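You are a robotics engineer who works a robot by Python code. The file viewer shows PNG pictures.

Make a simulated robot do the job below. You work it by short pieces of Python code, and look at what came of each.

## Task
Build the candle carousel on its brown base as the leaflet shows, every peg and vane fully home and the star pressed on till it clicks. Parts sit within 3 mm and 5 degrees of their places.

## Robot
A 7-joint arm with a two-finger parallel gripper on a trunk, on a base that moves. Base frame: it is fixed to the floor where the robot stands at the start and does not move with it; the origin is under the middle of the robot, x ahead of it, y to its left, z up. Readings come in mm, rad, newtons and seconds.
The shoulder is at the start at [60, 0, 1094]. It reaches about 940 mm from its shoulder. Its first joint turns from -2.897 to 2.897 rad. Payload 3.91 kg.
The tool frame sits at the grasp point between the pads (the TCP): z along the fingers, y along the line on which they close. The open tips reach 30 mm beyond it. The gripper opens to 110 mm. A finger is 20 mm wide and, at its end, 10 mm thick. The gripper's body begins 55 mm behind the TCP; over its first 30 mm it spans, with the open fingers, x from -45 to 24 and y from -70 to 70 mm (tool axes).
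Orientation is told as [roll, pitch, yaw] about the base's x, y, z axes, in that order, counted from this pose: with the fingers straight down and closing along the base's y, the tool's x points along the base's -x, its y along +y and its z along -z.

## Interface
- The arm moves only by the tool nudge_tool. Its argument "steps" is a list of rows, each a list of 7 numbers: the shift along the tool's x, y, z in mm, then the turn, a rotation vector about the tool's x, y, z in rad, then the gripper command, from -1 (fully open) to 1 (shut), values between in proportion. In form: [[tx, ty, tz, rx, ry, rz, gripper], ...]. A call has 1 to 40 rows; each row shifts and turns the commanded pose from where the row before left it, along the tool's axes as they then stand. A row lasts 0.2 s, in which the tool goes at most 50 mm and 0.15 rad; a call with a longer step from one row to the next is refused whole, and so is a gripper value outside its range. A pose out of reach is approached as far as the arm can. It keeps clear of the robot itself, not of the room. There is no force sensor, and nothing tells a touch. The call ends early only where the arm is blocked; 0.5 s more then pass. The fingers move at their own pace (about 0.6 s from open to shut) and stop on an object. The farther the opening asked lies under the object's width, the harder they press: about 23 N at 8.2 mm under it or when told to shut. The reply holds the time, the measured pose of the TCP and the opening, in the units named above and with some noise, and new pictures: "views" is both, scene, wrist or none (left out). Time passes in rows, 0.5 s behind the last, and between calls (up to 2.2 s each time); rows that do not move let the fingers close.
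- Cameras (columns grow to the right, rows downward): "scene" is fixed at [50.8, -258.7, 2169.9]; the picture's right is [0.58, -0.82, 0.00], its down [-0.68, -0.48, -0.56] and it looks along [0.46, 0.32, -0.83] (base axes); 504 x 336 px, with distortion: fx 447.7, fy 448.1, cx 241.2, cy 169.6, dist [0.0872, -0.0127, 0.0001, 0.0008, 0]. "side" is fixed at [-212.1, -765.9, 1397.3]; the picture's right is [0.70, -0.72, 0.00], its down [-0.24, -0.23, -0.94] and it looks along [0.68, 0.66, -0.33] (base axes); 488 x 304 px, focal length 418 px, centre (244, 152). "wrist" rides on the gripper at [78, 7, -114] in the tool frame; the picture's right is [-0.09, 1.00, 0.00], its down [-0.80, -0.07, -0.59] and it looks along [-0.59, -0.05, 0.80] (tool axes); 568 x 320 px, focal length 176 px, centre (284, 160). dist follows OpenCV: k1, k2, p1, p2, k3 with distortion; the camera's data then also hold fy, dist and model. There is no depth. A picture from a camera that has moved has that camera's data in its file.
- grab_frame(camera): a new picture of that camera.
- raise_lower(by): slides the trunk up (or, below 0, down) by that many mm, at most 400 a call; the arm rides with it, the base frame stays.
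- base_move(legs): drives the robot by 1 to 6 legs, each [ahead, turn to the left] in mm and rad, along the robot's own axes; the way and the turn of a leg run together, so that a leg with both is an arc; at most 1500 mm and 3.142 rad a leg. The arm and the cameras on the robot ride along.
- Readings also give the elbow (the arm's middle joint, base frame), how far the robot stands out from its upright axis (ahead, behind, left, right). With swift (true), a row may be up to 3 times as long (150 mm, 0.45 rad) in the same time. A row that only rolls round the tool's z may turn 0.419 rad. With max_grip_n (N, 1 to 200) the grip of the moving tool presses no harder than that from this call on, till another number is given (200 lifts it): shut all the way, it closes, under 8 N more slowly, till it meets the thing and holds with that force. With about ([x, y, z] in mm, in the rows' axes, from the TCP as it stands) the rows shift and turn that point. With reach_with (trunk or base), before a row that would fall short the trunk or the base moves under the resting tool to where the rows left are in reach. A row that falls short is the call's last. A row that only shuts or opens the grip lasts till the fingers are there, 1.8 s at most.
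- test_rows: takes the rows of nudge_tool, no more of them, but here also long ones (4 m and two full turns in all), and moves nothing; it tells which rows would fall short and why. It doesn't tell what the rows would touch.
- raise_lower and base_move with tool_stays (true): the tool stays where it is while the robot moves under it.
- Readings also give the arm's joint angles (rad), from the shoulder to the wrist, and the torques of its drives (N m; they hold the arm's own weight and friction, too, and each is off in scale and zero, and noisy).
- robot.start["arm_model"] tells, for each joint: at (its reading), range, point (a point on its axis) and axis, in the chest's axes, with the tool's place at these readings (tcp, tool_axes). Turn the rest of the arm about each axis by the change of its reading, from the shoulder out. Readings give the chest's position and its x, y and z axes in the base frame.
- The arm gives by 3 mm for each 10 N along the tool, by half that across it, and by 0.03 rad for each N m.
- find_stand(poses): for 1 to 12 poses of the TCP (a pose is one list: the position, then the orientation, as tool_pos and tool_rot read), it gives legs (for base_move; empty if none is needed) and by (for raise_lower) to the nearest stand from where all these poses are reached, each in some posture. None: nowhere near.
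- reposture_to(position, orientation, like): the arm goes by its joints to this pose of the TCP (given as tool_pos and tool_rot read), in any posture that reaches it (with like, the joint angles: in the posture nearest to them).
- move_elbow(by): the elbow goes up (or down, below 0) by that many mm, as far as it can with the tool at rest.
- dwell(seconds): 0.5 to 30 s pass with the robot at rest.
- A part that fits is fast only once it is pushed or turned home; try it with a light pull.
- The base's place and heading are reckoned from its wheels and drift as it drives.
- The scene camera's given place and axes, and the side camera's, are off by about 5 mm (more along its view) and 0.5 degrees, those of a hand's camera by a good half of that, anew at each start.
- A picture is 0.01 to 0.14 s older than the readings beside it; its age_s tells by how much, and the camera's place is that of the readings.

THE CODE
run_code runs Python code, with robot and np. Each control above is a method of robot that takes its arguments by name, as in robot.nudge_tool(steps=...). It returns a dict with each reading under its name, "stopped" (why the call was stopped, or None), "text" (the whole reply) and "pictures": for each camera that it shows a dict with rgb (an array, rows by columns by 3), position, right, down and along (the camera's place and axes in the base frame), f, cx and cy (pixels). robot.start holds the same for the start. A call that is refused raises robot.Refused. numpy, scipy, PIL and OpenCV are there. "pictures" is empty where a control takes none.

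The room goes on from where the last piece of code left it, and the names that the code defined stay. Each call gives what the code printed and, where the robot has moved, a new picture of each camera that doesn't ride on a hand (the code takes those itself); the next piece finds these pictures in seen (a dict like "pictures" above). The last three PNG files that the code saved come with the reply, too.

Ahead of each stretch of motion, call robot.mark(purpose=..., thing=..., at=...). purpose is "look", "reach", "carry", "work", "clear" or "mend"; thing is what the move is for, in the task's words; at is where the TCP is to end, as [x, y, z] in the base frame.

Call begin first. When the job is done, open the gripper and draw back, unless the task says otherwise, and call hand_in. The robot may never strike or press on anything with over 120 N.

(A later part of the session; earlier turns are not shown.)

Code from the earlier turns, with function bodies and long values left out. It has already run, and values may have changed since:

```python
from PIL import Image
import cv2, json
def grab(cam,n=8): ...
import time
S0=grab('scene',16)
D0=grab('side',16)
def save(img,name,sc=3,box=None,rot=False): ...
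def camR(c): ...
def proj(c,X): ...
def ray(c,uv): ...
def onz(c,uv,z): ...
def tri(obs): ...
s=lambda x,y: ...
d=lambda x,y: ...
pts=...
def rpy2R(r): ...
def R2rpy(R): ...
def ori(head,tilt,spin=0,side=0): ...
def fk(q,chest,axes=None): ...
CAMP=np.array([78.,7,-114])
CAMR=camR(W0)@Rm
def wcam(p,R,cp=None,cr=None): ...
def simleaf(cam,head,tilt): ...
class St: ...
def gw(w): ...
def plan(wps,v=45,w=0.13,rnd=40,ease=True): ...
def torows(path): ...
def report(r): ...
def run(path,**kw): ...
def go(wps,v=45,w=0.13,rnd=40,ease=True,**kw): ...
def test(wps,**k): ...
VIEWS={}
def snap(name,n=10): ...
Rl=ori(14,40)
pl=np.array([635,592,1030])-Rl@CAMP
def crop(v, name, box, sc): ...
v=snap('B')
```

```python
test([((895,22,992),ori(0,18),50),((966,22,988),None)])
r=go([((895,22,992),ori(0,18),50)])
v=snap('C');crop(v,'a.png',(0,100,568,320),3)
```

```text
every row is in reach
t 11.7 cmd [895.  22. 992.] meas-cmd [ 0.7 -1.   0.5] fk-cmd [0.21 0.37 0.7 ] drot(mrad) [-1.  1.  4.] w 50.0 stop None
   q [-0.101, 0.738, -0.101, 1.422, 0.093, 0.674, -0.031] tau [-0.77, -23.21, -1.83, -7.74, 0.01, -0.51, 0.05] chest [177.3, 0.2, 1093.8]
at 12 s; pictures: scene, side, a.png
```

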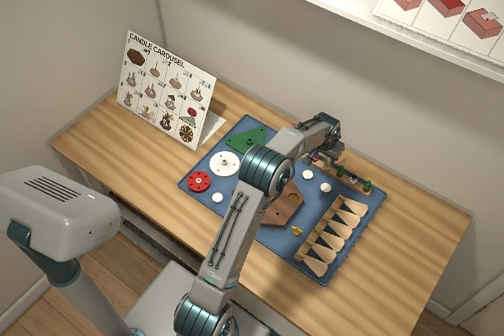

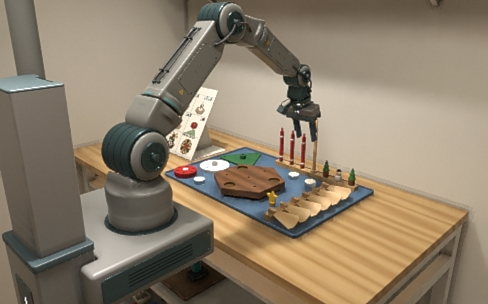

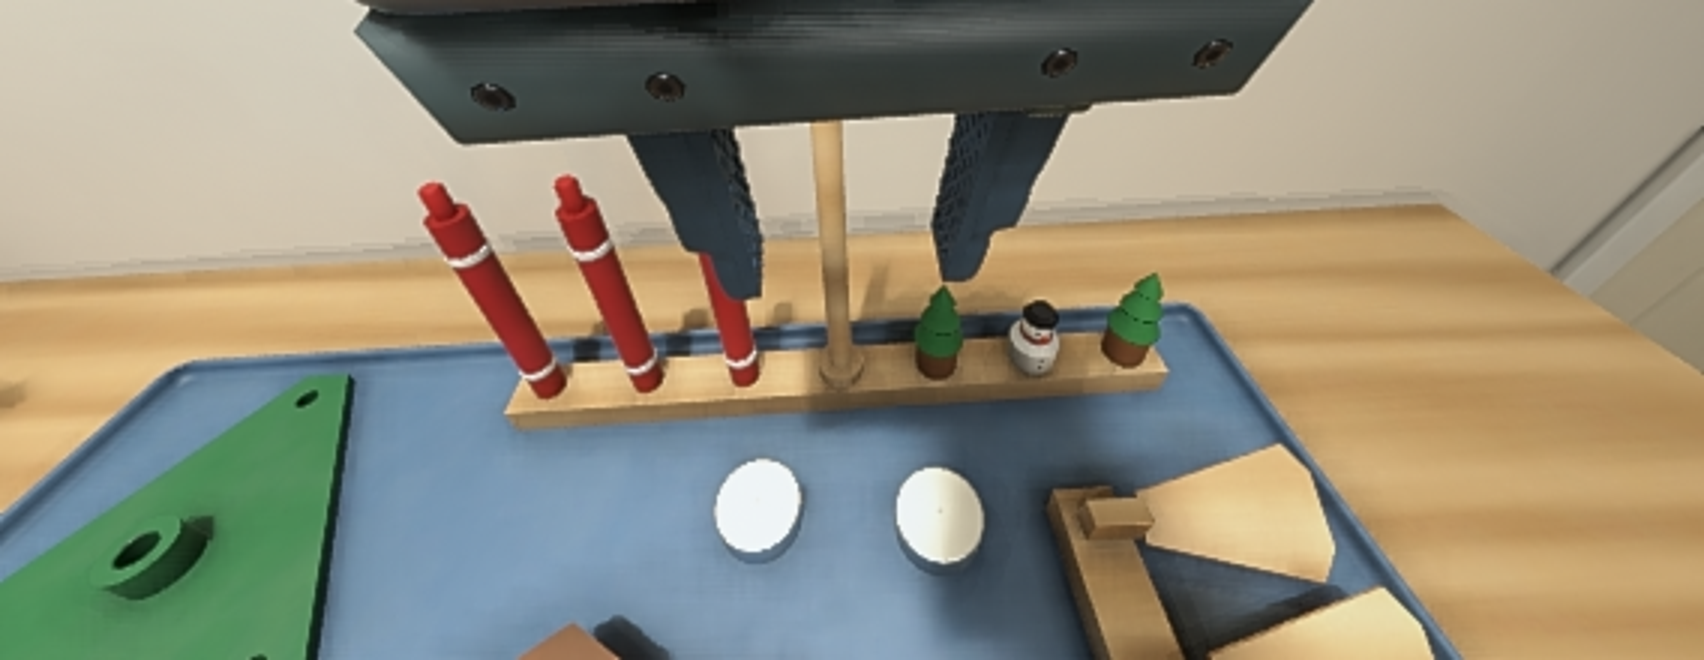

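```python
open('fit.py','w').write('''
from scipy.ndimage import map_coordinates, gaussian_filter1d
PV={};PP={}
def par(n,v,sd=50.): PV[n]=float(v);PP[n]=(float(v),float(sd))
def pars(sd=50.,**k):
    for n,v in k.items():
        if isinstance(v,tuple): par(n,*v)
        else: par(n,v,sd)
class Rec:
    def __init__(s): s.k=set()
    def __getitem__(s,n): s.k.add(n);return PV[n]
def rv(v):
    v=np.asarray(v,float);t=np.sqrt(v@v)
    K=np.array([[0,-v[2],v[1]],[v[2],0,-v[0]],[-v[1],v[0],0]])
    if t<1e-9: return np.eye(3)+K
    return np.eye(3)+np.sin(t)/t*K+(1-np.cos(t))/t/t*K@K
def v3(P,n): return np.array([P[n+'x'],P[n+'y'],P[n+'z']])
FLIP=np.diag([-1.,-1,1])
CHEST=np.array([177.2,0.4,1094.0])
def addview(name,sp=.7,sr=2.):
    v=VIEWS[name];v['im']=v['f32'][::-1,::-1].copy();v['fixed']=None
    ch=CHEST.copy()
    if abs(v['r']['chest position'][2]-ch[2])>1.0: ch[2]=v['r']['chest position'][2]
    v['p0'],v['R0']=fk(v['r']['joint angles'],ch)
    u,_,vt=np.linalg.svd(v['R0']);v['R0']=u@vt
    for a in 'xyz': par(name+'.p'+a,0,sp);par(name+'.r'+a,0,sr)
def addfixed(name,pic,cam):
    pic['im']=pic['f32'];pic['fixed']=cam;VIEWS[name]=pic
    if cam+'.px' not in PV:
        for a in 'xyz': par(cam+'.p'+a,0,8);par(cam+'.r'+a,0,10)
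def vcam(P,name):
    v=VIEWS[name]
    if v['fixed']:
        c0=FIX[v['fixed']];n=v['fixed']
        return dict(o=c0['o']+v3(P,n+'.p'),M=c0['M']@rv(v3(P,n+'.r')*1e-3).T,f=c0['f'],fy=c0['fy'],cx=c0['cx'],cy=c0['cy'],dist=c0['dist'])
    p=v['p0']+v3(P,name+'.p');R=rv(v3(P,name+'.r')*1e-3)@v['R0']
    return toolcam(P,p,R)
def toolcam(P,p,R):
    return dict(o=p+R@(CAMP+v3(P,'he.p')),M=FLIP@rv(v3(P,'he.r')*1e-3)@CAMR@R.T,f=P['wf'],fy=P['wf'],cx=284.,cy=160.,dist=None,p=p,R=R)
def pj(c,X):
    q=(np.atleast_2d(X)-c['o'])@c['M'].T
    z=np.maximum(q[:,2],1e-3);x=q[:,0]/z;y=q[:,1]/z
    if c['dist'] is not None:
        k1,k2,p1,p2,k3=c['dist']; r2=x*x+y*y; g=1+k1*r2+k2*r2**2
        x,y=x*g+2*p1*x*y+p2*(r2+2*x*x),y*g+p1*(r2+2*y*y)+2*p2*x*y
    return np.stack([c['f']*x+c['cx'],c['fy']*y+c['cy']],1)
def asold(c):
    d_=dict(position=c['o'],right=c['M'][0],down=c['M'][1],along=c['M'][2],f=c['f'],fy=c['fy'],cx=c['cx'],cy=c['cy'])
    if c['dist'] is not None: d_['dist']=c['dist']
    return d_
def Z(name,uv,z): return onz(asold(vcam(PV,name)),uv,z)
def T(*obs): return tri([(asold(vcam(PV,n)),uv) for n,uv in obs])
EZ=np.array([0,0,1.])
def basis(ax):
    a=np.cross([0,1.,0],ax);a/=np.linalg.norm(a);return a,np.cross(ax,a)
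def circ(cn,r,n=24,ax=EZ,cam=None,part=None):
    """part: None whole; (a0,a1) degrees counted from the side that faces the camera"""
    a,b=basis(ax)
    if part is None: t=np.arange(n)*2*np.pi/n
    else:
        d_=cam['o']-cn;t=np.arctan2(d_@b,d_@a)+np.radians(np.linspace(part[0],part[1],n))
    c_,s_=np.cos(t)[:,None],np.sin(t)[:,None]
    return cn+r*(c_*a+s_*b),-s_*a+c_*b
def line(A,B,n=10,m=.08):
    t=np.linspace(m,1-m,n)[:,None];d_=(B-A)/np.linalg.norm(B-A)
    return A+t*(B-A),np.tile(d_,(n,1))
def cyl(A,B,r,cam,n=10):
    ax=(B-A)/np.linalg.norm(B-A);d_=cam['o']-A;d_=d_-(d_@ax)*ax;D=np.linalg.norm(d_);d_/=D
    s_=np.cross(ax,d_);k=r/D;o=r*k*d_;l=r*np.sqrt(1-k*k)*s_
    return cat(line(A+o+l,B+o+l,n,0),line(A+o-l,B+o-l,n,0))
def poly(V,n=6,m=.15): return cat(*[line(V[i],V[(i+1)%len(V)],n,m) for i in range(len(V))])
def cat(*fs): return np.vstack([f[0] for f in fs]),np.vstack([f[1] for f in fs])
def pol(cn,r,deg,dz=0,t=0):
    a=np.radians(deg);return cn+np.array([r*np.cos(a)-t*np.sin(a),r*np.sin(a)+t*np.cos(a),dz])
def gmask(name):
    v=VIEWS[name];m=np.zeros(v['im'].shape[:2],np.uint8)
    if v['fixed']: return m>0
    cv2.fillPoly(m,[np.array([(0,0),(568,0),(510,30),(442,88),(443,100),(414,133),(154,150),(117,112),(117,100),(40,30)],np.int32)],1)
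    c=toolcam(PV,np.zeros(3),np.eye(3));w=v['r']['gripper_width']/2
    for sg in(1,-1):
        for (z0,z1,th,hx) in((31,5,10.5,10.5),(10,-60,19,11.5)):
            X=np.array([[x,sg*(w+y),z] for x in(-hx,hx) for y in(-.3,th) for z in(z0,z1)])
            cv2.fillConvexPoly(m,cv2.convexHull(np.round(pj(c,X)-.5).astype(np.int32)),1)
    return cv2.dilate(m,np.ones((3,3),np.uint8))>0
F={};OBS={}
def measure(name,fn,rng=3.,thr=6.,nomask=False,wt=1.):
    v=VIEWS[name];c=vcam(PV,name);X,Tn=F[fn](PV,c)
    uv=pj(c,X);t=pj(c,X+Tn*.1)-uv;t/=np.linalg.norm(t,axis=1)[:,None]+1e-12;n=np.stack([-t[:,1],t[:,0]],1)
    H,W=v['im'].shape[:2]
    if 'mask' not in v: v['mask']=gmask(name)
    ok=(uv[:,0]>2)&(uv[:,0]<W-2)&(uv[:,1]>2)&(uv[:,1]<H-2)&((X-c['o'])@c['M'][2]>10)
    ii=np.where(ok)[0]
    if not nomask: ii=ii[~v['mask'][uv[ii,1].astype(int),uv[ii,0].astype(int)]]
    if len(ii)==0: OBS.pop((name,fn),None);return 0
    ss=np.arange(-rng-2,rng+2.01,.125);prof=0
    for dt in(-.6,0,.6):
        pts=uv[ii,None]+ss[None,:,None]*n[ii,None]+dt*t[ii,None]-.5
        prof=prof+np.stack([map_coordinates(v['im'][...,k],[pts[...,1],pts[...,0]],order=1,mode='nearest') for k in range(3)],-1)/3
    g=np.linalg.norm(gaussian_filter1d(prof,4.5,axis=1,order=1),axis=2)*8
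    I=[];Mm=[];Ww=[]
    for j,i in enumerate(ii):
        gj=g[j];pk=np.where((gj[1:-1]>gj[:-2])&(gj[1:-1]>=gj[2:])&(np.abs(ss[1:-1])<=rng)&(gj[1:-1]>thr))[0]+1
        if len(pk)==0: continue
        k=pk[np.argmax(gj[pk]*np.exp(-.5*(ss[pk]/(rng*.6))**2))]
        den=gj[k-1]-2*gj[k]+gj[k+1];o=ss[k]+.125*.5*(gj[k-1]-gj[k+1])/den
        I.append(i);Mm.append(uv[i]+o*n[i]);Ww.append(min(1,gj[k]/25)**.5*wt)
    if not I: OBS.pop((name,fn),None);return 0
    OBS[(name,fn)]=dict(i=np.array(I),m=np.array(Mm),n=n[I],w=np.array(Ww));return len(I)
def point(name,fn,uv,wt=1.):
    OBS[(name,fn)]=dict(i=np.array([0,0]),m=np.array([uv,uv],float),n=np.eye(2),w=np.array([wt,wt]),pt=True)
def res(P,key):
    o=OBS[key];c=vcam(P,key[0]);X=F[key[1]](P,c)[0][o['i']]
    return ((pj(c,X)-o['m'])*o['n']).sum(1)
COV={}
def solve(keys=None,free=None,it=4,sig=.3,rob=.5):
    keys=[k for k in (OBS if keys is None else keys) if k in OBS];dep={}
    for k in keys:
        rc=Rec();res(rc,k);dep[k]=sorted(x for x in rc.k if (free is None or free(x)) and PP[x][1]>0)
    names=sorted(set(sum(dep.values(),[])));ix={n:i for i,n in enumerate(names)}
    for _ in range(it):
        A=np.diag([1/PP[n][1]**2 for n in names]);b=np.array([(PP[n][0]-PV[n])/PP[n][1]**2 for n in names]);allr=[]
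        for k in keys:
            r0=res(PV,k);allr.append(r0)
            if not dep[k]: continue
            J=np.empty((len(r0),len(dep[k])))
            for j,n in enumerate(dep[k]):
                x=PV[n];PV[n]=x+1e-3;J[:,j]=(res(PV,k)-r0)/1e-3;PV[n]=x
            w=OBS[k]['w']**2/sig**2/(1+(r0/rob)**2);id_=[ix[n] for n in dep[k]]
            A[np.ix_(id_,id_)]+=J.T@(J*w[:,None]);b[id_]-=J.T@(w*r0)
        Ci=np.linalg.inv(A);dx=Ci@b
        for n,e in zip(names,dx): PV[n]+=e
    for i,n in enumerate(names): COV[n]=np.sqrt(Ci[i,i])
    a=np.concatenate(allr);return len(a),round(float(np.median(np.abs(a))*1.48),3)
def refit(pairs,rngs=(3,2,1.5),free=None,extra=(),**k):
    for g_ in rngs:
        for n,f in pairs: measure(n,f,g_,nomask=f.startswith('!'),wt=.6 if VIEWS[n]['fixed'] else 1)
        out=solve(list(pairs)+list(extra),free,it=3,rob=max(.4,g_/4),**k)
    return out
def show(*pre):
    for p_ in pre: print(' '.join('%s=%.2f(%.2f)'%(n,PV[n],COV.get(n,0)) for n in PV if n.startswith(p_)))
def overlay(name,fns,fname,box=None,sc=3,obs=True):
    v=VIEWS[name];im=Image.fromarray(np.clip(v['im'],0,255).astype(np.uint8))
    if box is None: box=(0,0,im.width,im.height) if v['fixed'] else (0,100,568,320)
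    box=[int(round(b)) for b in box];im=im.crop(box);im=np.array(im.resize((int(im.width*sc),int(im.height*sc)),Image.BICUBIC))
    c=vcam(PV,name);tr=lambda u:tuple(np.clip(np.round(((u-np.array(box[:2]))*sc-.5)*16),-1e7,1e7).astype(int).tolist())
    for f in fns:
        X=F[f](PV,c)[0] if isinstance(f,str) else np.atleast_2d(f)
        for u in pj(c,X): cv2.circle(im,tr(u),20,(0,255,255),-1,cv2.LINE_AA,4)
        if obs and isinstance(f,str) and (name,f) in OBS:
            for u in OBS[(name,f)]['m']: cv2.circle(im,tr(u),12,(255,0,255),-1,cv2.LINE_AA,4)
    if fname: Image.fromarray(im).save(fname)
    return im
def around(name,X,hw,hh=None):
    u=pj(vcam(PV,name),np.array(X,float))[0];hh=hh or hw
    return (int(u[0]-hw),int(u[1]-hh),int(u[0]-hw)+2*hw,int(u[1]-hh)+2*hh)
''')
exec(open('fit.py').read())
FIX={n:dict(o=np.array(c['position'],float),M=camR(c),f=c['f'],fy=c.get('fy',c['f']),cx=c['cx'],cy=c['cy'],dist=c.get('dist')) for n,c in (('scene',S0),('side',D0))}
for a in 'xyz': par('he.p'+a,0,3);par('he.r'+a,0,5)
par('wf',176.1,0.05)
for n in ('A','B','C','L','w1'): addview(n)
addfixed('S0',S0,'scene');addfixed('D0',D0,'side')
w3=lambda x,y:(x/3,100+y/3)
# coarse point features
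pp={'h2':dict(A=(846,203),B=(1132,491)),'h1':dict(A=(701,397)),'h3':dict(A=(990,395)),'ctr':dict(A=(846,319)),
'c1':dict(A=(506,568)),'c2':dict(A=(924,130),B=(1147,331),C=(757,502)),'c3':dict(A=(1031,135),B=(1288,334),C=(940,511)),
'hubtop':dict(A=(287,535)),'disctop':dict(A=(470,284)),'roofh':dict(B=(735,272),C=(307,398)),'roofh2':dict(B=(581,451)),
'p1':dict(C=(431,189)),'p2':dict(C=(567,181)),'t1':dict(B=(1273,177),C=(945,286)),'t2':dict(B=(1433,168),C=(1156,272)),
'roofc':dict(B=(714,358),C=(137,549)),'roofh3':dict(A=(665,179),B=(837,434)),'dh1':dict(A=(446,271),B=(565,636)),'dh2':dict(A=(551,270),B=(721,625)),'dh3':dict(A=(453,358)),
'hx0':dict(A=(847,149),B=(1091,392),C=(574,623))}
pts.update(roofc=(s(423,200),None),roofh3=(s(465,290),None),dh1=(s(280,280),None),dh2=(s(347,322),None),dh3=(s(266,351),None),hx0=(s(614,357),None))
for k,o in pp.items():
    ob=[(n,w3(*u)) for n,u in o.items()]+[(n,u) for n,u in zip(('S0','D0'),pts[k]) if u is not None]
    X,_=T(*ob)
    for a,x in zip('xyz',X): par('pt.'+k+a,x,50)
    F['pt.'+k]=(lambda k:lambda P,c:(v3(P,'pt.'+k)[None],None))(k)
    for n,u in ob: point(n,'pt.'+k,u,.7)
print(solve(it=6,rob=2))
for k in pp: print(k,v3(PV,'pt.'+k))
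show('he.','scene','side','A.','B.','C.')
```

```text
(142, 0.136)
h2 [810.24 129.93 845.05]
h1 [695.05 200.69 846.86]
h3 [691.04  66.16 845.5 ]
ctr [732.5  132.14 845.29]
c1 [635.65 276.93 826.06]
c2 [899.17  68.9  825.  ]
c3 [887.76 -10.93 825.46]
hubtop [650.09 371.3  832.12]
disctop [769.2  346.18 834.35]
roofh [979.77 322.02 819.24]
roofh2 [865.3  393.82 817.81]
p1 [968.19 183.39 959.08]
p2 [966.94 130.78 959.09]
t1 [960.72 -24.98 886.73]
t2 [ 957.75 -128.7   886.63]
roofc [902.28 325.03 834.26]
roofh3 [860.41 258.23 818.64]
dh1 [787.36 375.44 821.87]
dh2 [785.03 311.46 821.81]
dh3 [730.49 344.76 822.44]
hx0 [856.34 128.01 845.85]
he.px=-1.22(2.60) he.rx=-0.08(3.95) he.py=-0.65(2.73) he.ry=2.75(3.21) he.pz=0.20(2.60) he.rz=-3.70(3.05)
scene.px=-9.03(5.88) scene.rx=7.06(3.96) scene.py=-0.91(5.99) scene.ry=5.82(4.27) scene.pz=4.78(5.54) scene.rz=-0.93(3.33)
side.px=1.05(5.31) side.rx=-2.99(4.34) side.py=-0.13(5.47) side.ry=3.25(4.56) side.pz=0.57(5.97) side.rz=3.04(3.66)
A.px=0.24(0.58) A.rx=-0.64(1.83) A.py=0.19(0.58) A.ry=-0.77(1.85) A.pz=0.15(0.61) A.rz=1.13(1.71)
B.px=-0.44(0.57) B.rx=0.10(1.70) B.py=-0.43(0.60) B.ry=1.16(1.86) B.pz=-0.40(0.59) B.rz=-0.94(1.60)
C.px=0.27(0.60) C.rx=0.99(1.76) C.py=0.21(0.60) C.ry=-0.35(1.92) C.pz=0.24(0.62) C.rz=-0.70(1.69)
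at 12 s; pictures: none, as the robot has not moved
```

```python
pars(5,bx=732.5,by=132.1,bz=845.5,ba=-1.7,bR=124,bpr=78,bhr=4,bcr=4.2,bcd=84,bcup=17)
def hexv(P): return [pol(v3(P,'b'),P['bR'],P['ba']+60*i) for i in range(6)]
for i in range(6): F['hex%d'%i]=(lambda i:lambda P,c:line(hexv(P)[i],hexv(P)[(i+1)%6],14))(i)
for i in range(3):
    F['ph%d'%i]=(lambda i:lambda P,c:circ(pol(v3(P,'b'),P['bpr'],P['ba']+120*i),P['bhr'],12))(i)
    F['cup%d'%i]=(lambda i:lambda P,c:circ(pol(v3(P,'b'),P['bcd'],P['ba']+60+120*i),P['bcup'],12,cam=c,part=(-70,70)))(i)
    F['cupf%d'%i]=(lambda i:lambda P,c:circ(pol(v3(P,'b'),P['bcd'],P['ba']+60+120*i),P['bcup'],12,cam=c,part=(110,250)))(i)
F['ch']=lambda P,c:circ(v3(P,'b'),P['bcr'],12)
BASE=['hex%d'%i for i in range(6)]+['ph0','ph1','ph2','ch','cup0','cup1','cup2']
pars(5,rx=902,ry=324.8,rz=818.5,ra=-2,rhr=4.3,rbh=16,rbr=11,rbi=6,rR=90,rw=8)
def roofv(P,cn,a):
    return [pol(cn,P['rR'],a+120*i,0,sg*P['rw']) for i in range(3) for sg in(-1,1)]
for i in range(3):
    F['rh%d'%i]=(lambda i:lambda P,c:circ(pol(v3(P,'r'),P['bpr'],P['ra']+120*i),P['rhr'],12))(i)
F['rbore']=lambda P,c:circ(v3(P,'r')+EZ*P['rbh'],P['rbi'],14)
F['rboss']=lambda P,c:circ(v3(P,'r')+EZ*P['rbh'],P['rbr'],10,cam=c,part=(-70,70))
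F['rout']=lambda P,c:poly(roofv(P,v3(P,'r'),P['ra']),8)
ROOF=['rh0','rh1','rh2','rbore','rboss','rout']
pars(5,dx=767.7,dy=343.9,dz=822,da=178.5,dR=55,dhd=37,dhr=3,dbh=13,dbi=5.5,dbr=10)
for i in range(3): F['dh%d'%i]=(lambda i:lambda P,c:circ(pol(v3(P,'d'),P['dhd'],P['da']+120*i),P['dhr'],10))(i)
F['dout']=lambda P,c:circ(v3(P,'d'),P['dR'],40)
F['dbore']=lambda P,c:circ(v3(P,'d')+EZ*P['dbh'],P['dbi'],12)
F['dbossb']=lambda P,c:circ(v3(P,'d'),P['dbr'],8,cam=c,part=(-60,60))
F['dbosst']=lambda P,c:circ(v3(P,'d')+EZ*P['dbh'],P['dbr'],8,cam=c,part=(-60,60))
DISC=['dh0','dh1','dh2','dout','dbore','dbossb','dbosst']
pars(5,ux=650,uy=371.3,uz=832,uR=41,uw=10,ui=4,us0=24,us1=36,usw=2.2);par('ua',-32,10)
def slot(P,cn,a): return poly([pol(cn,P['us0'],a,0,-P['usw']),pol(cn,P['us1'],a,0,-P['usw']),pol(cn,P['us1'],a,0,P['usw']),pol(cn,P['us0'],a,0,P['usw'])],3,.25)
F['uout']=lambda P,c:circ(v3(P,'u'),P['uR'],36)
F['uring']=lambda P,c:circ(v3(P,'u'),P['uw'],16)
F['ubore']=lambda P,c:circ(v3(P,'u'),P['ui'],12)
F['uslots']=lambda P,c:cat(*[slot(P,v3(P,'u'),P['ua']+60*i) for i in range(6)])
HUB=['uout','uring','ubore','uslots']
pars(5,kR=16,kz=825.5)
for i,(x,y) in enumerate([(635.6,276.9),(899.2,68.9),(887.8,-10.9)]):
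    par('k%dx'%i,x,5);par('k%dy'%i,y,5)
    F['k%d'%i]=(lambda i:lambda P,c:circ(np.array([P['k%dx'%i],P['k%dy'%i],P['kz']]),P['kR'],20))(i)
CAND=['k0','k1','k2']
for uv in [(505,414),(1167,371),(524,372),(1150,331)]: print([Z('C',w3(*uv),z) for z in (828,)])
print(T(('C',w3(505,414)),('B',w3(911,280))),T(('C',w3(1167,371)),('B',w3(1417,250))))
print(T(('C',w3(841,370)),('B',w3(1160,243))))
print([Z('A',w3(*u),832) for u in[(355,462),(368,519),(299,605),(213,623),(208,551),(282,476)]])
overlay('A',BASE+ROOF+DISC+HUB+CAND,'a.png');overlay('B',BASE+ROOF+DISC+CAND,'b.png');overlay('C',BASE+ROOF+CAND,'c.png');
```

```text
[array([952.89, 200.82, 828.  ])]
[array([ 941.79, -144.31,  828.  ])]
[array([977.63, 201.43, 828.  ])]
[array([ 967.38, -149.36,  828.  ])]
(array([954.27, 202.39, 825.55]), [array([0. , 0.1]), array([-0. , -0.1])]) (array([ 943.34, -146.54,  824.71]), [array([0.1, 0.3]), array([-0.1, -0.2])])
(array([960.64,  27.8 , 831.04]), [array([-0.3, -1.2]), array([0.4, 0.9])])
[array([677.64, 359.17, 832.  ]), array([654.58, 340.18, 832.  ]), array([626.13, 350.66, 832.  ]), array([621.85, 380.48, 832.  ]), array([645.6 , 400.55, 832.  ]), array([673.09, 388.91, 832.  ])]
at 12 s; pictures: a.png, b.png, c.png
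```

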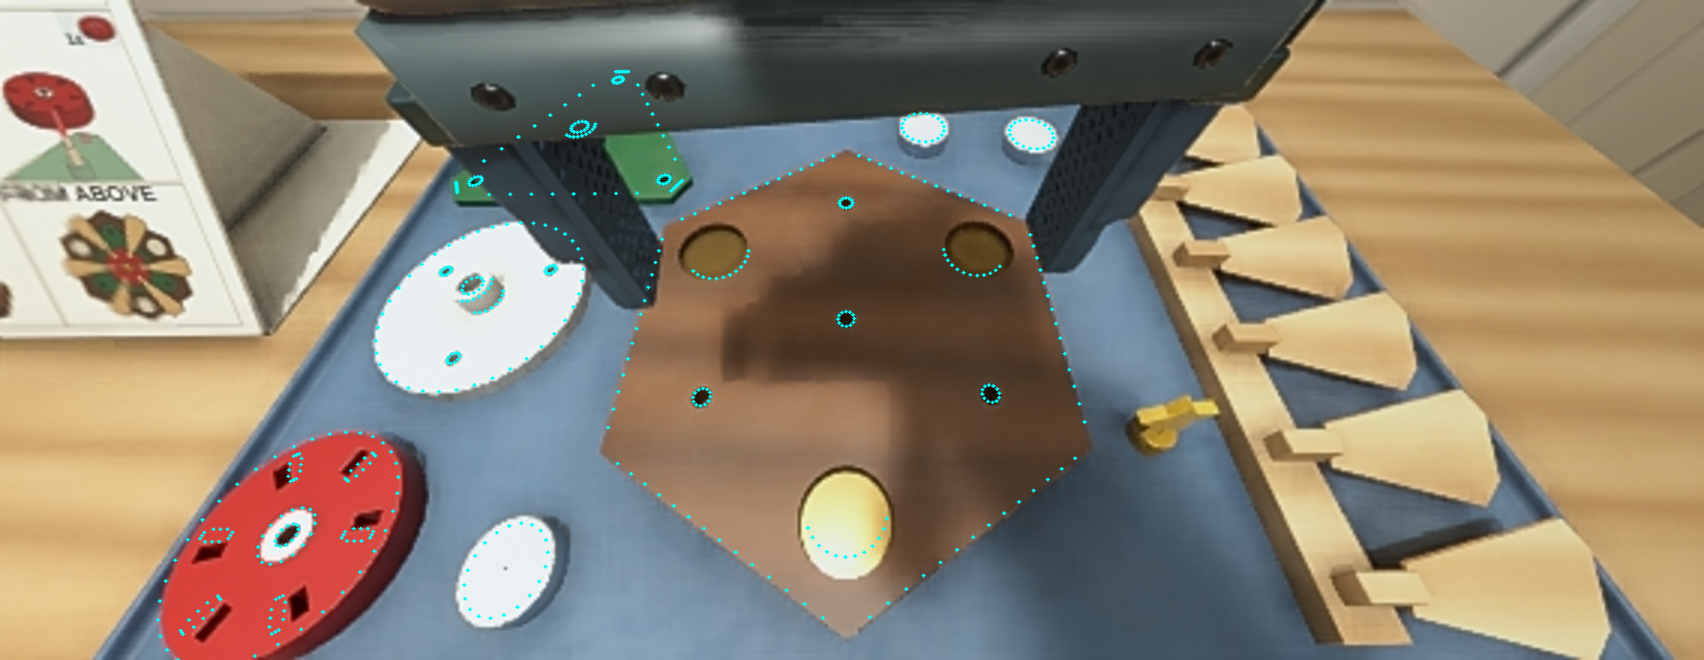

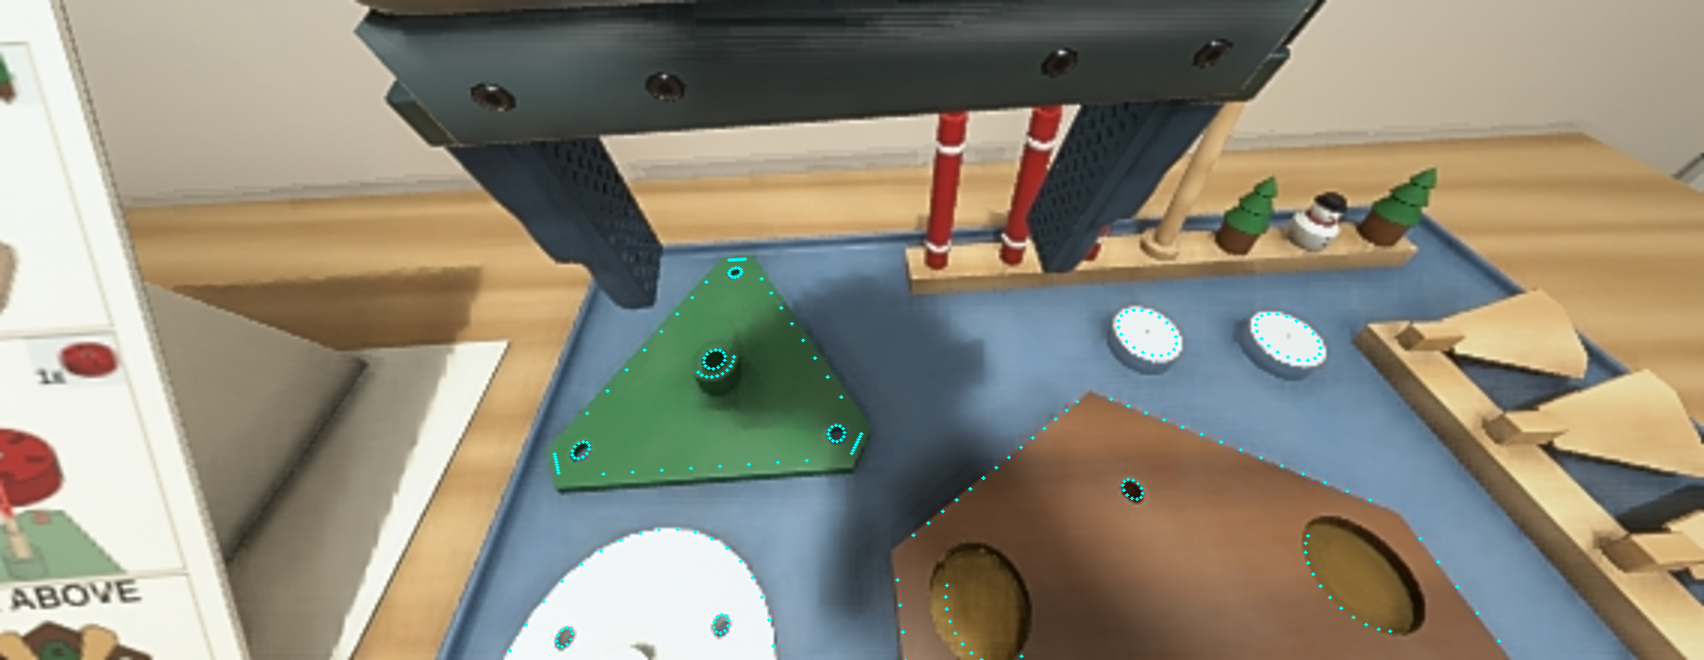

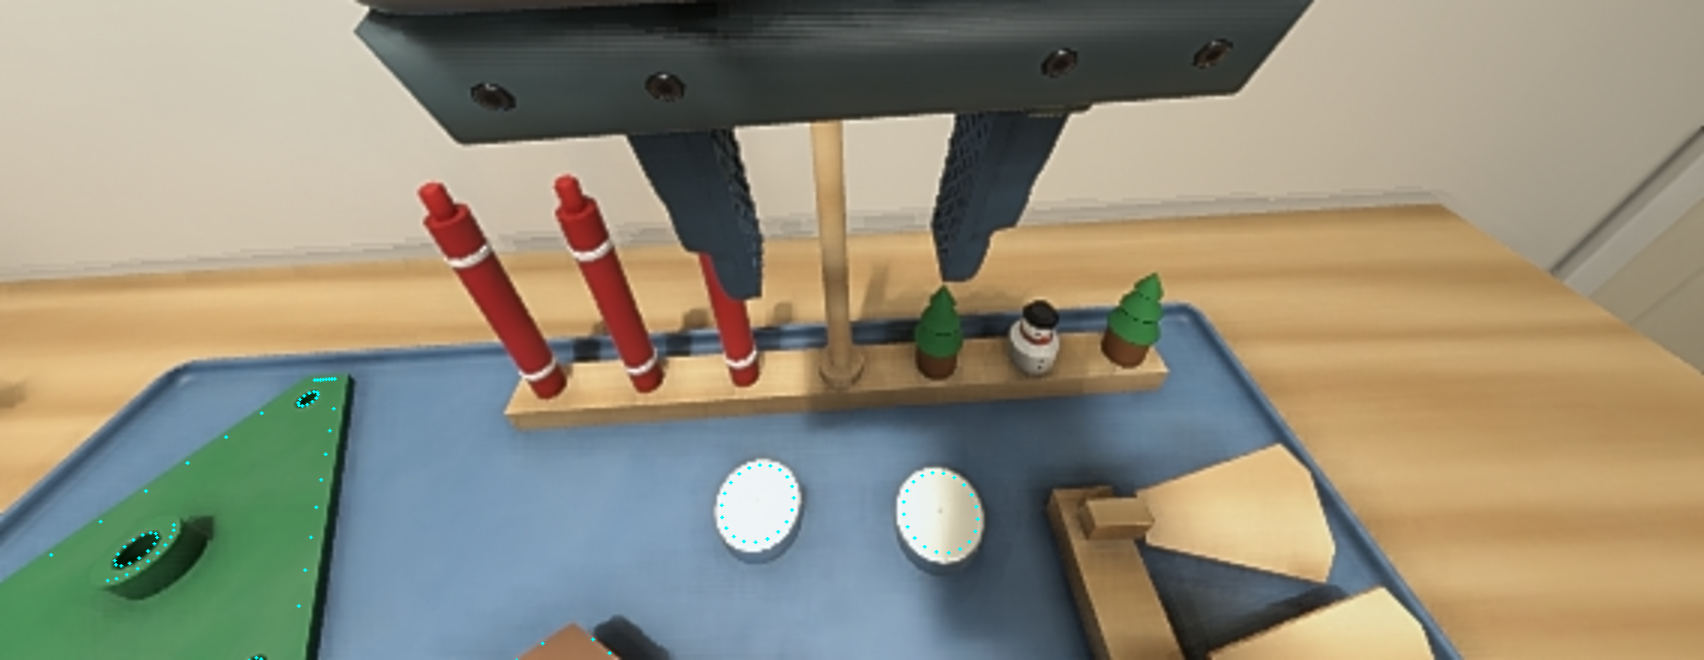

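```python
pars(5,ua=-22.5,bcd=88,bcup=19,rw=12.5,rR=92,kR=18.5,bR=125,kz=824)
pars(5,gx=948.8,gy=28,gz=825,ga=-1.8,gL=174.5,gW=26,mz=812)
def rackv(P): 
    c=v3(P,'g');a=P['ga'];return [pol(c,0,a,0,P['gL']),pol(c,0,a,0,-P['gL']),pol(c,P['gW'],a,0,-P['gL']),pol(c,P['gW'],a,0,P['gL'])]
F['rack']=lambda P,c:cat(line(rackv(P)[0],rackv(P)[1],24),line(rackv(P)[1],rackv(P)[2],4,.2),line(rackv(P)[3],rackv(P)[0],4,.2))
F['rackb']=lambda P,c:line(rackv(P)[0]+EZ*(P['mz']-P['gz']),rackv(P)[1]+EZ*(P['mz']-P['gz']),24)
def axis(P,n):
    a=np.array([P[n+'a']*1e-3,P[n+'b']*1e-3,1]);return a/np.linalg.norm(a)
pars(2,qR=7,qL=121,qpr=4,qpl=12,sR=5,sCR=11,sCh=4,sL=165,sL2=195,sR2=3.6)
def mkpeg(n,x,y,z,sd=5,sa=8):
    par(n+'x',x,sd);par(n+'y',y,sd);par(n+'z',z,sd);par(n+'a',0,sa);par(n+'b',0,sa)
def postf(n):
    F[n]=lambda P,c:cyl(v3(P,n)+axis(P,n)*18,v3(P,n)+axis(P,n)*95,P['qR'],c,14)
    F[n+'bot']=lambda P,c:circ(v3(P,n),P['qR'],7,axis(P,n),c,(-60,60))
    F[n+'top']=lambda P,c:circ(v3(P,n)+axis(P,n)*(P['qL']+P['qpl']),P['qpr'],7,axis(P,n),c,(110,250))
    F[n+'peg']=lambda P,c:cyl(v3(P,n)+axis(P,n)*(P['qL']+6),v3(P,n)+axis(P,n)*(P['qL']+10),P['qpr'],c,3)
    F[n+'sh']=lambda P,c:circ(v3(P,n)+axis(P,n)*P['qL'],P['qR'],7,axis(P,n),c,(-60,60))
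    return [n,n+'bot',n+'top',n+'peg',n+'sh']
POSTS=[]
for i,(x,y) in enumerate([(967,183.4),(965.5,131.3),(963.8,79.5)]):
    mkpeg('q%d'%i,x,y,825);POSTS+=postf('q%d'%i)
mkpeg('s0',962,27.5,825)
def spinf(n):
    F[n]=lambda P,c:cyl(v3(P,n)+axis(P,n)*22,v3(P,n)+axis(P,n)*155,P['sR'],c,24)
    F[n+'col']=lambda P,c:circ(v3(P,n)+axis(P,n)*P['sCh'],P['sCR'],14,axis(P,n),c,(-130,130))
    F[n+'colb']=lambda P,c:circ(v3(P,n),P['sCR'],8,axis(P,n),c,(-60,60))
    return [n,n+'col',n+'colb']
SPIN=spinf('s0')
RACK=['rack','rackb']
pairs=[('A',f) for f in BASE+DISC+HUB+CAND+['rh2']]+[('B',f) for f in ['hex0','hex1','hex5','hex4','ph0','cup0','cup2','dh1','dh2','dout','k1','k2']+ROOF+RACK+['q0','q0bot','q1','q1bot']+SPIN]+[('C',f) for f in ['rh0','rbore','rboss','rout','k1','k2','hex0','hex5']+RACK+POSTS+SPIN]
pairs+=[('S0',f) for f in BASE+['dout','uout','rout','q0','q1','q2','s0']+CAND]+[('D0',f) for f in ['hex3','hex4','hex5','ph0','ch','ph2','cup1','cup2','q0','q1','q2','s0','q0top','q1top','q2top']]
pairs+=[('w1',f) for f in ['hex1','hex2','ph1','dout','uout','uring','k0','dh0']]
PTS=[k for k in OBS if k[1].startswith('pt.')]
t=time.time();print(refit(pairs,(3,2,1.5,1.2),extra=PTS),time.time()-t)
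show('he.','scene','side','A.','B.','C.','b','r','d','u','k','g','m','q','s')
overlay('A',BASE+ROOF+DISC+HUB+CAND,'a.png');overlay('B',BASE+ROOF+DISC+CAND+RACK+POSTS+SPIN,'b.png');overlay('C',BASE+ROOF+CAND+RACK+POSTS+SPIN,'c.png',(120,130,410,290),6);
```

```text
(2186, 0.168) 13.487092733383179
he.px=-2.41(1.26) he.rx=-3.90(1.37) he.py=0.15(1.33) he.ry=5.67(1.48) he.pz=-0.37(1.28) he.rz=-0.94(1.55)
scene.px=-11.07(3.60) scene.rx=4.06(2.16) scene.py=3.23(3.64) scene.ry=4.73(2.38) scene.pz=5.40(3.51) scene.rz=-0.73(1.87)
side.px=-4.87(3.40) side.rx=-4.24(2.83) side.py=-1.05(3.62) side.ry=-0.56(2.15) side.pz=-0.26(4.08) side.rz=2.08(2.34)
A.px=-0.27(0.45) A.rx=-0.96(1.19) A.py=0.48(0.41) A.ry=-1.13(1.33) A.pz=0.33(0.43) A.rz=0.50(1.11)
B.px=-0.23(0.49) B.rx=0.87(1.19) B.py=-0.37(0.48) B.ry=1.48(1.36) B.pz=-0.61(0.44) B.rz=-0.51(1.09)
C.px=0.21(0.49) C.rx=1.74(1.28) C.py=-0.18(0.48) C.ry=0.28(1.56) C.pz=0.27(0.47) C.rz=-0.38(1.18)
bx=732.15(1.21) by=132.26(1.27) bz=844.78(1.30) ba=-1.82(0.10) bR=125.10(0.23) bpr=78.13(0.16) bhr=4.34(0.06) bcr=4.36(0.14) bcd=88.19(0.18) bcup=19.43(0.08)
rx=901.90(1.29) ry=324.79(1.34) rz=817.32(1.35) ra=-1.84(0.12) rhr=4.72(0.08) rbh=15.78(0.18) rbr=12.69(0.13) rbi=6.58(0.08) rR=93.10(0.23) rw=11.53(0.13)
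dx=767.50(1.27) dy=344.24(1.35) dz=820.56(1.36) da=178.26(0.17) dR=56.11(0.13) dhd=37.10(0.13) dhr=3.50(0.07) dbh=15.85(0.24) dbi=5.91(0.17) dbr=10.62(0.18)
ux=649.96(1.29) uy=372.61(1.43) uz=828.61(1.40) uR=41.76(0.12) uw=9.26(0.13) ui=3.71(0.13) us0=24.75(0.11) us1=35.32(0.13) usw=2.70(0.06) ua=-21.04(0.15)
kR=18.83(0.06) kz=824.95(1.32) k0x=635.22(1.26) k0y=277.11(1.34) k1x=898.79(1.25) k1y=68.47(1.28) k2x=887.36(1.26) k2y=-11.02(1.30)
gx=948.05(1.31) gy=27.38(1.33) gz=826.10(1.36) ga=-1.85(0.11) gL=175.03(0.49) gW=26.00(5.00)
mz=810.13(1.39)
qR=7.59(0.05) qL=119.37(0.46) qpr=4.20(0.09) qpl=13.49(0.22) q0x=967.58(1.29) q0y=182.76(1.31) q0z=826.44(1.34) q0a=-1.62(3.36) q0b=-1.66(2.70) q1x=965.94(1.29) q1y=130.75(1.31) q1z=826.36(1.34) q1a=-1.49(3.59) q1b=-1.59(2.45) q2x=964.05(1.43) q2y=78.43(1.33) q2z=826.50(1.61) q2a=-0.93(6.97) q2b=3.19(4.75)
scene.px=-11.07(3.60) scene.rx=4.06(2.16) scene.py=3.23(3.64) scene.ry=4.73(2.38) scene.pz=5.40(3.51) scene.rz=-0.73(1.87) side.px=-4.87(3.40) side.rx=-4.24(2.83) side.py=-1.05(3.62) side.ry=-0.56(2.15) side.pz=-0.26(4.08) side.rz=2.08(2.34) sR=6.05(0.06) sCR=12.61(0.18) sCh=0.22(0.41) sL=165.00(0.00) sL2=195.00(0.00) sR2=3.60(0.00) s0x=962.57(1.30) s0y=26.74(1.31) s0z=827.10(1.37) s0a=2.32(3.79) s0b=-0.62(1.74)
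at 12 s; pictures: a.png, b.png, c.png
```

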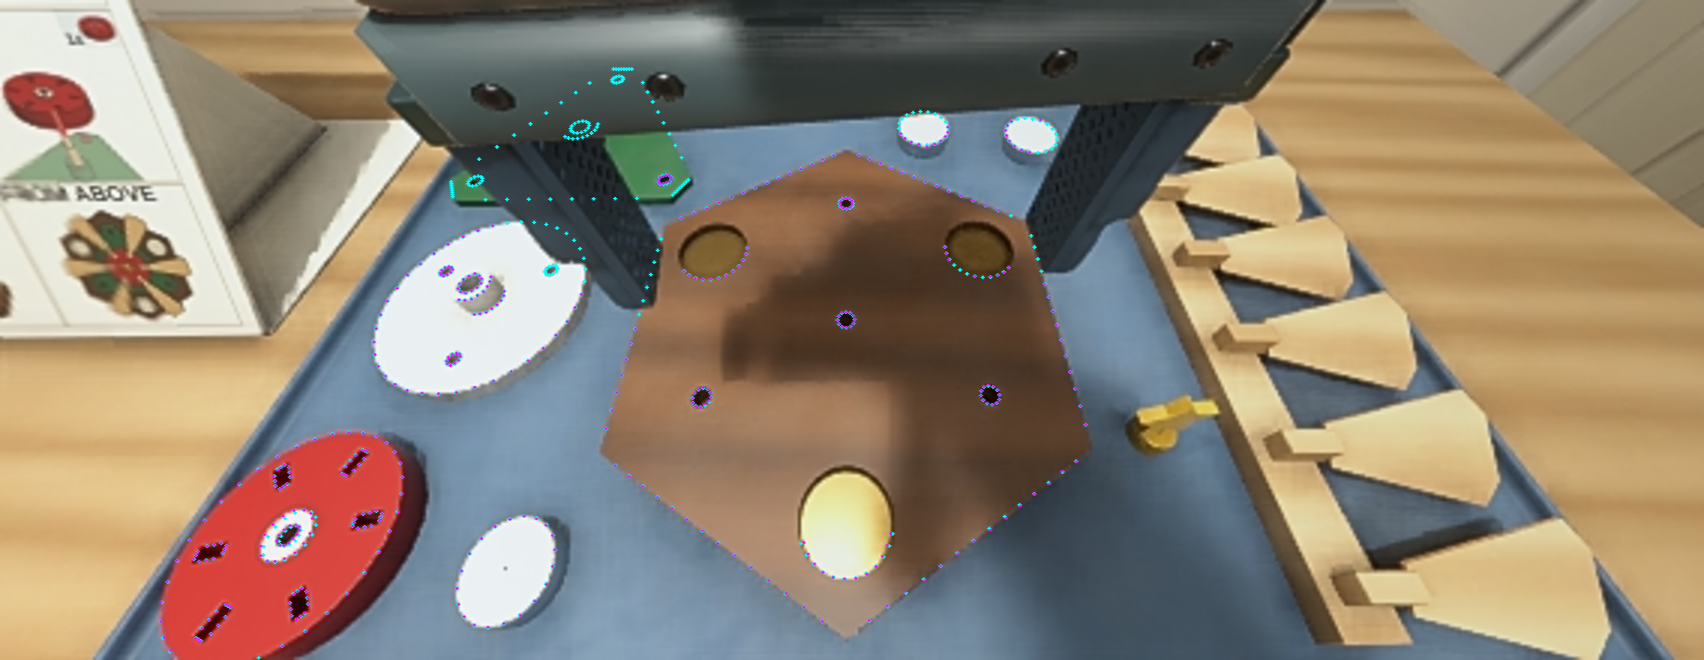

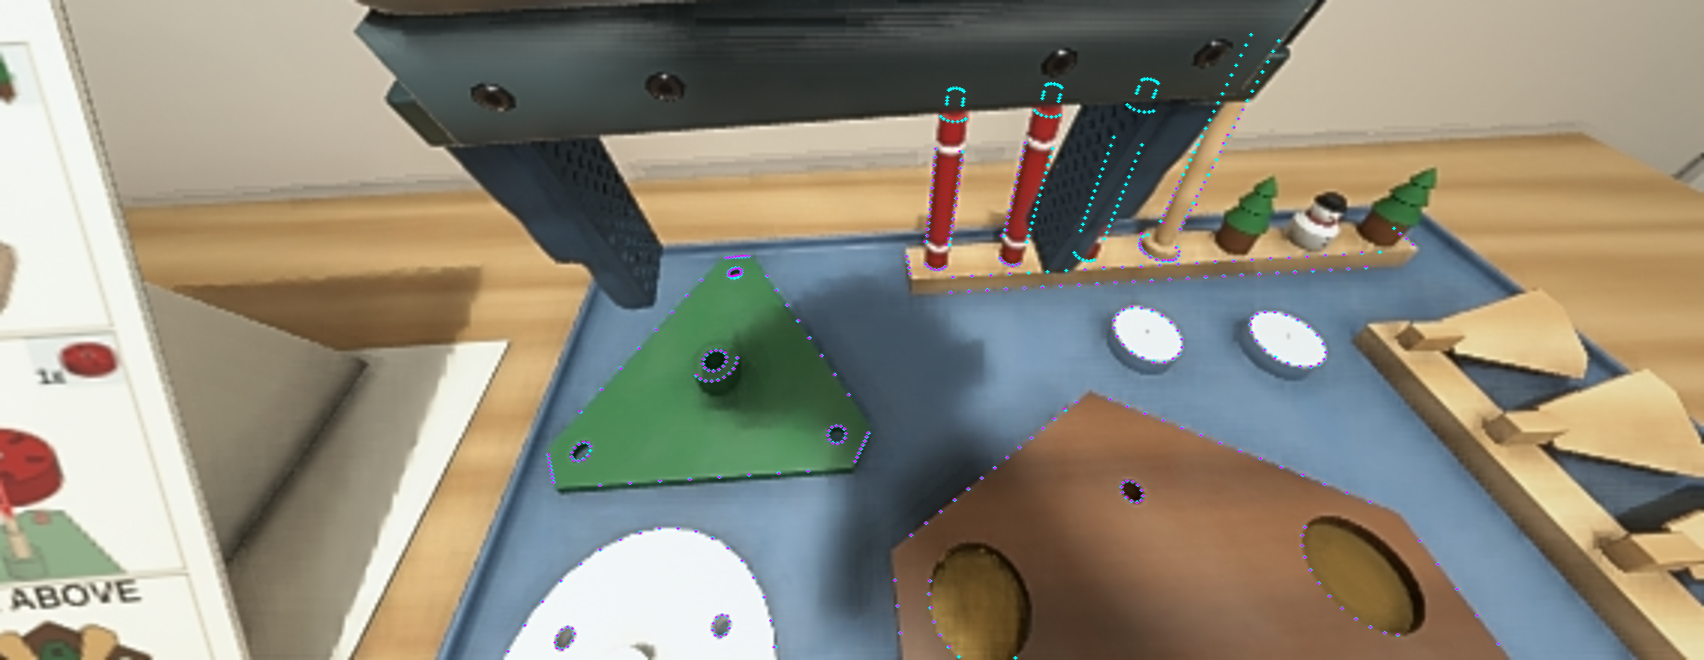

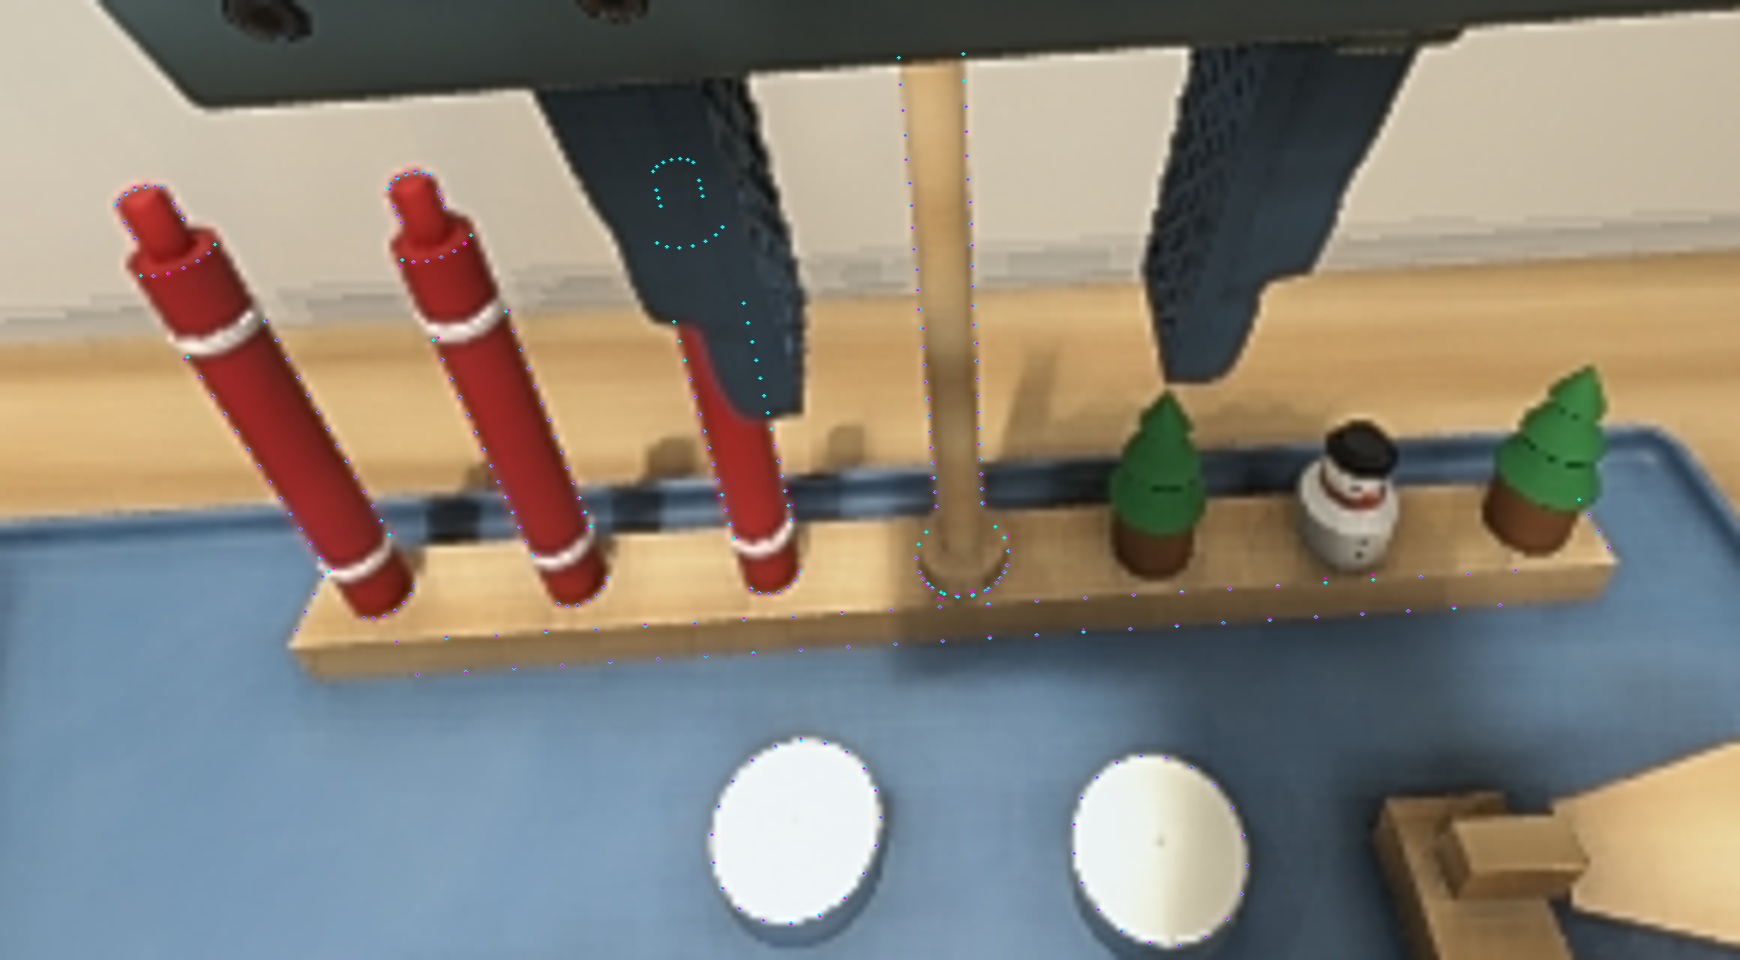

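```python
pars(.25,fhx=10,fz=30,fy=0)
def fing(P,c,w):
    out=[]
    for sg in(1,-1):
        y=sg*(w/2+P['fy']);tf=lambda *x:c['p']+c['R']@np.array(x)
        out+=[line(tf(-P['fhx'],y,-20),tf(-P['fhx'],y,26),10,0),line(tf(-7,y,P['fz']),tf(7,y,P['fz']),6,0),line(tf(P['fhx'],y+sg*1.5,P['fz']),tf(P['fhx'],y+sg*5,P['fz']),4,0)]
    return cat(*out)
F['!f110']=lambda P,c:fing(P,c,110.);F['!f50']=lambda P,c:fing(P,c,50.)
fp=[('A','!f110'),('B','!f110'),('w1','!f110'),('L','!f110'),('C','!f50')]
par('sCh',4,1);F['s0col']=lambda P,c:circ(v3(P,'s0')+axis(P,'s0')*P['sCh'],P['sCR'],6,axis(P,'s0'),c,(-40,40))
pairs=[p_ for p_ in pairs if p_[1] not in('s0col',)]
overlay('w1',['!f110'],'a.png',(180,140,390,210),8,obs=False)
print(refit(pairs+fp,(2.5,1.5,1.2),extra=PTS))
show('he.','f','b','s0','sR','sC','q0','m')
overlay('w1',['!f110'],'b.png',(180,140,390,210),8);overlay('C',['!f50']+SPIN,'c.png',(200,130,370,240),9);
```

```text
(2316, 0.168)
he.px=-3.98(0.23) he.rx=-3.62(1.31) he.py=0.46(0.19) he.ry=4.48(1.17) he.pz=2.75(0.41) he.rz=-1.09(0.67)
fhx=9.66(0.06) fz=29.88(0.25) fy=0.32(0.11)
bx=734.13(0.46) by=132.80(0.40) bz=842.43(0.66) ba=-1.80(0.08) bR=125.03(0.23) bpr=78.08(0.16) bhr=4.34(0.06) bcr=4.36(0.14) bcd=88.14(0.18) bcup=19.42(0.08)
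s0x=964.36(0.74) s0y=27.48(0.51) s0z=824.74(0.98) s0a=3.35(4.26) s0b=-1.46(1.84)
sR=6.04(0.06) sR2=3.60(0.00)
sCR=12.45(0.46) sCh=4.00(0.41)
q0x=969.36(0.72) q0y=183.36(0.50) q0z=824.18(0.75) q0a=-0.86(3.35) q0b=-1.90(2.68)
mz=807.93(0.86)
at 12 s; pictures: a.png, b.png, c.png
```

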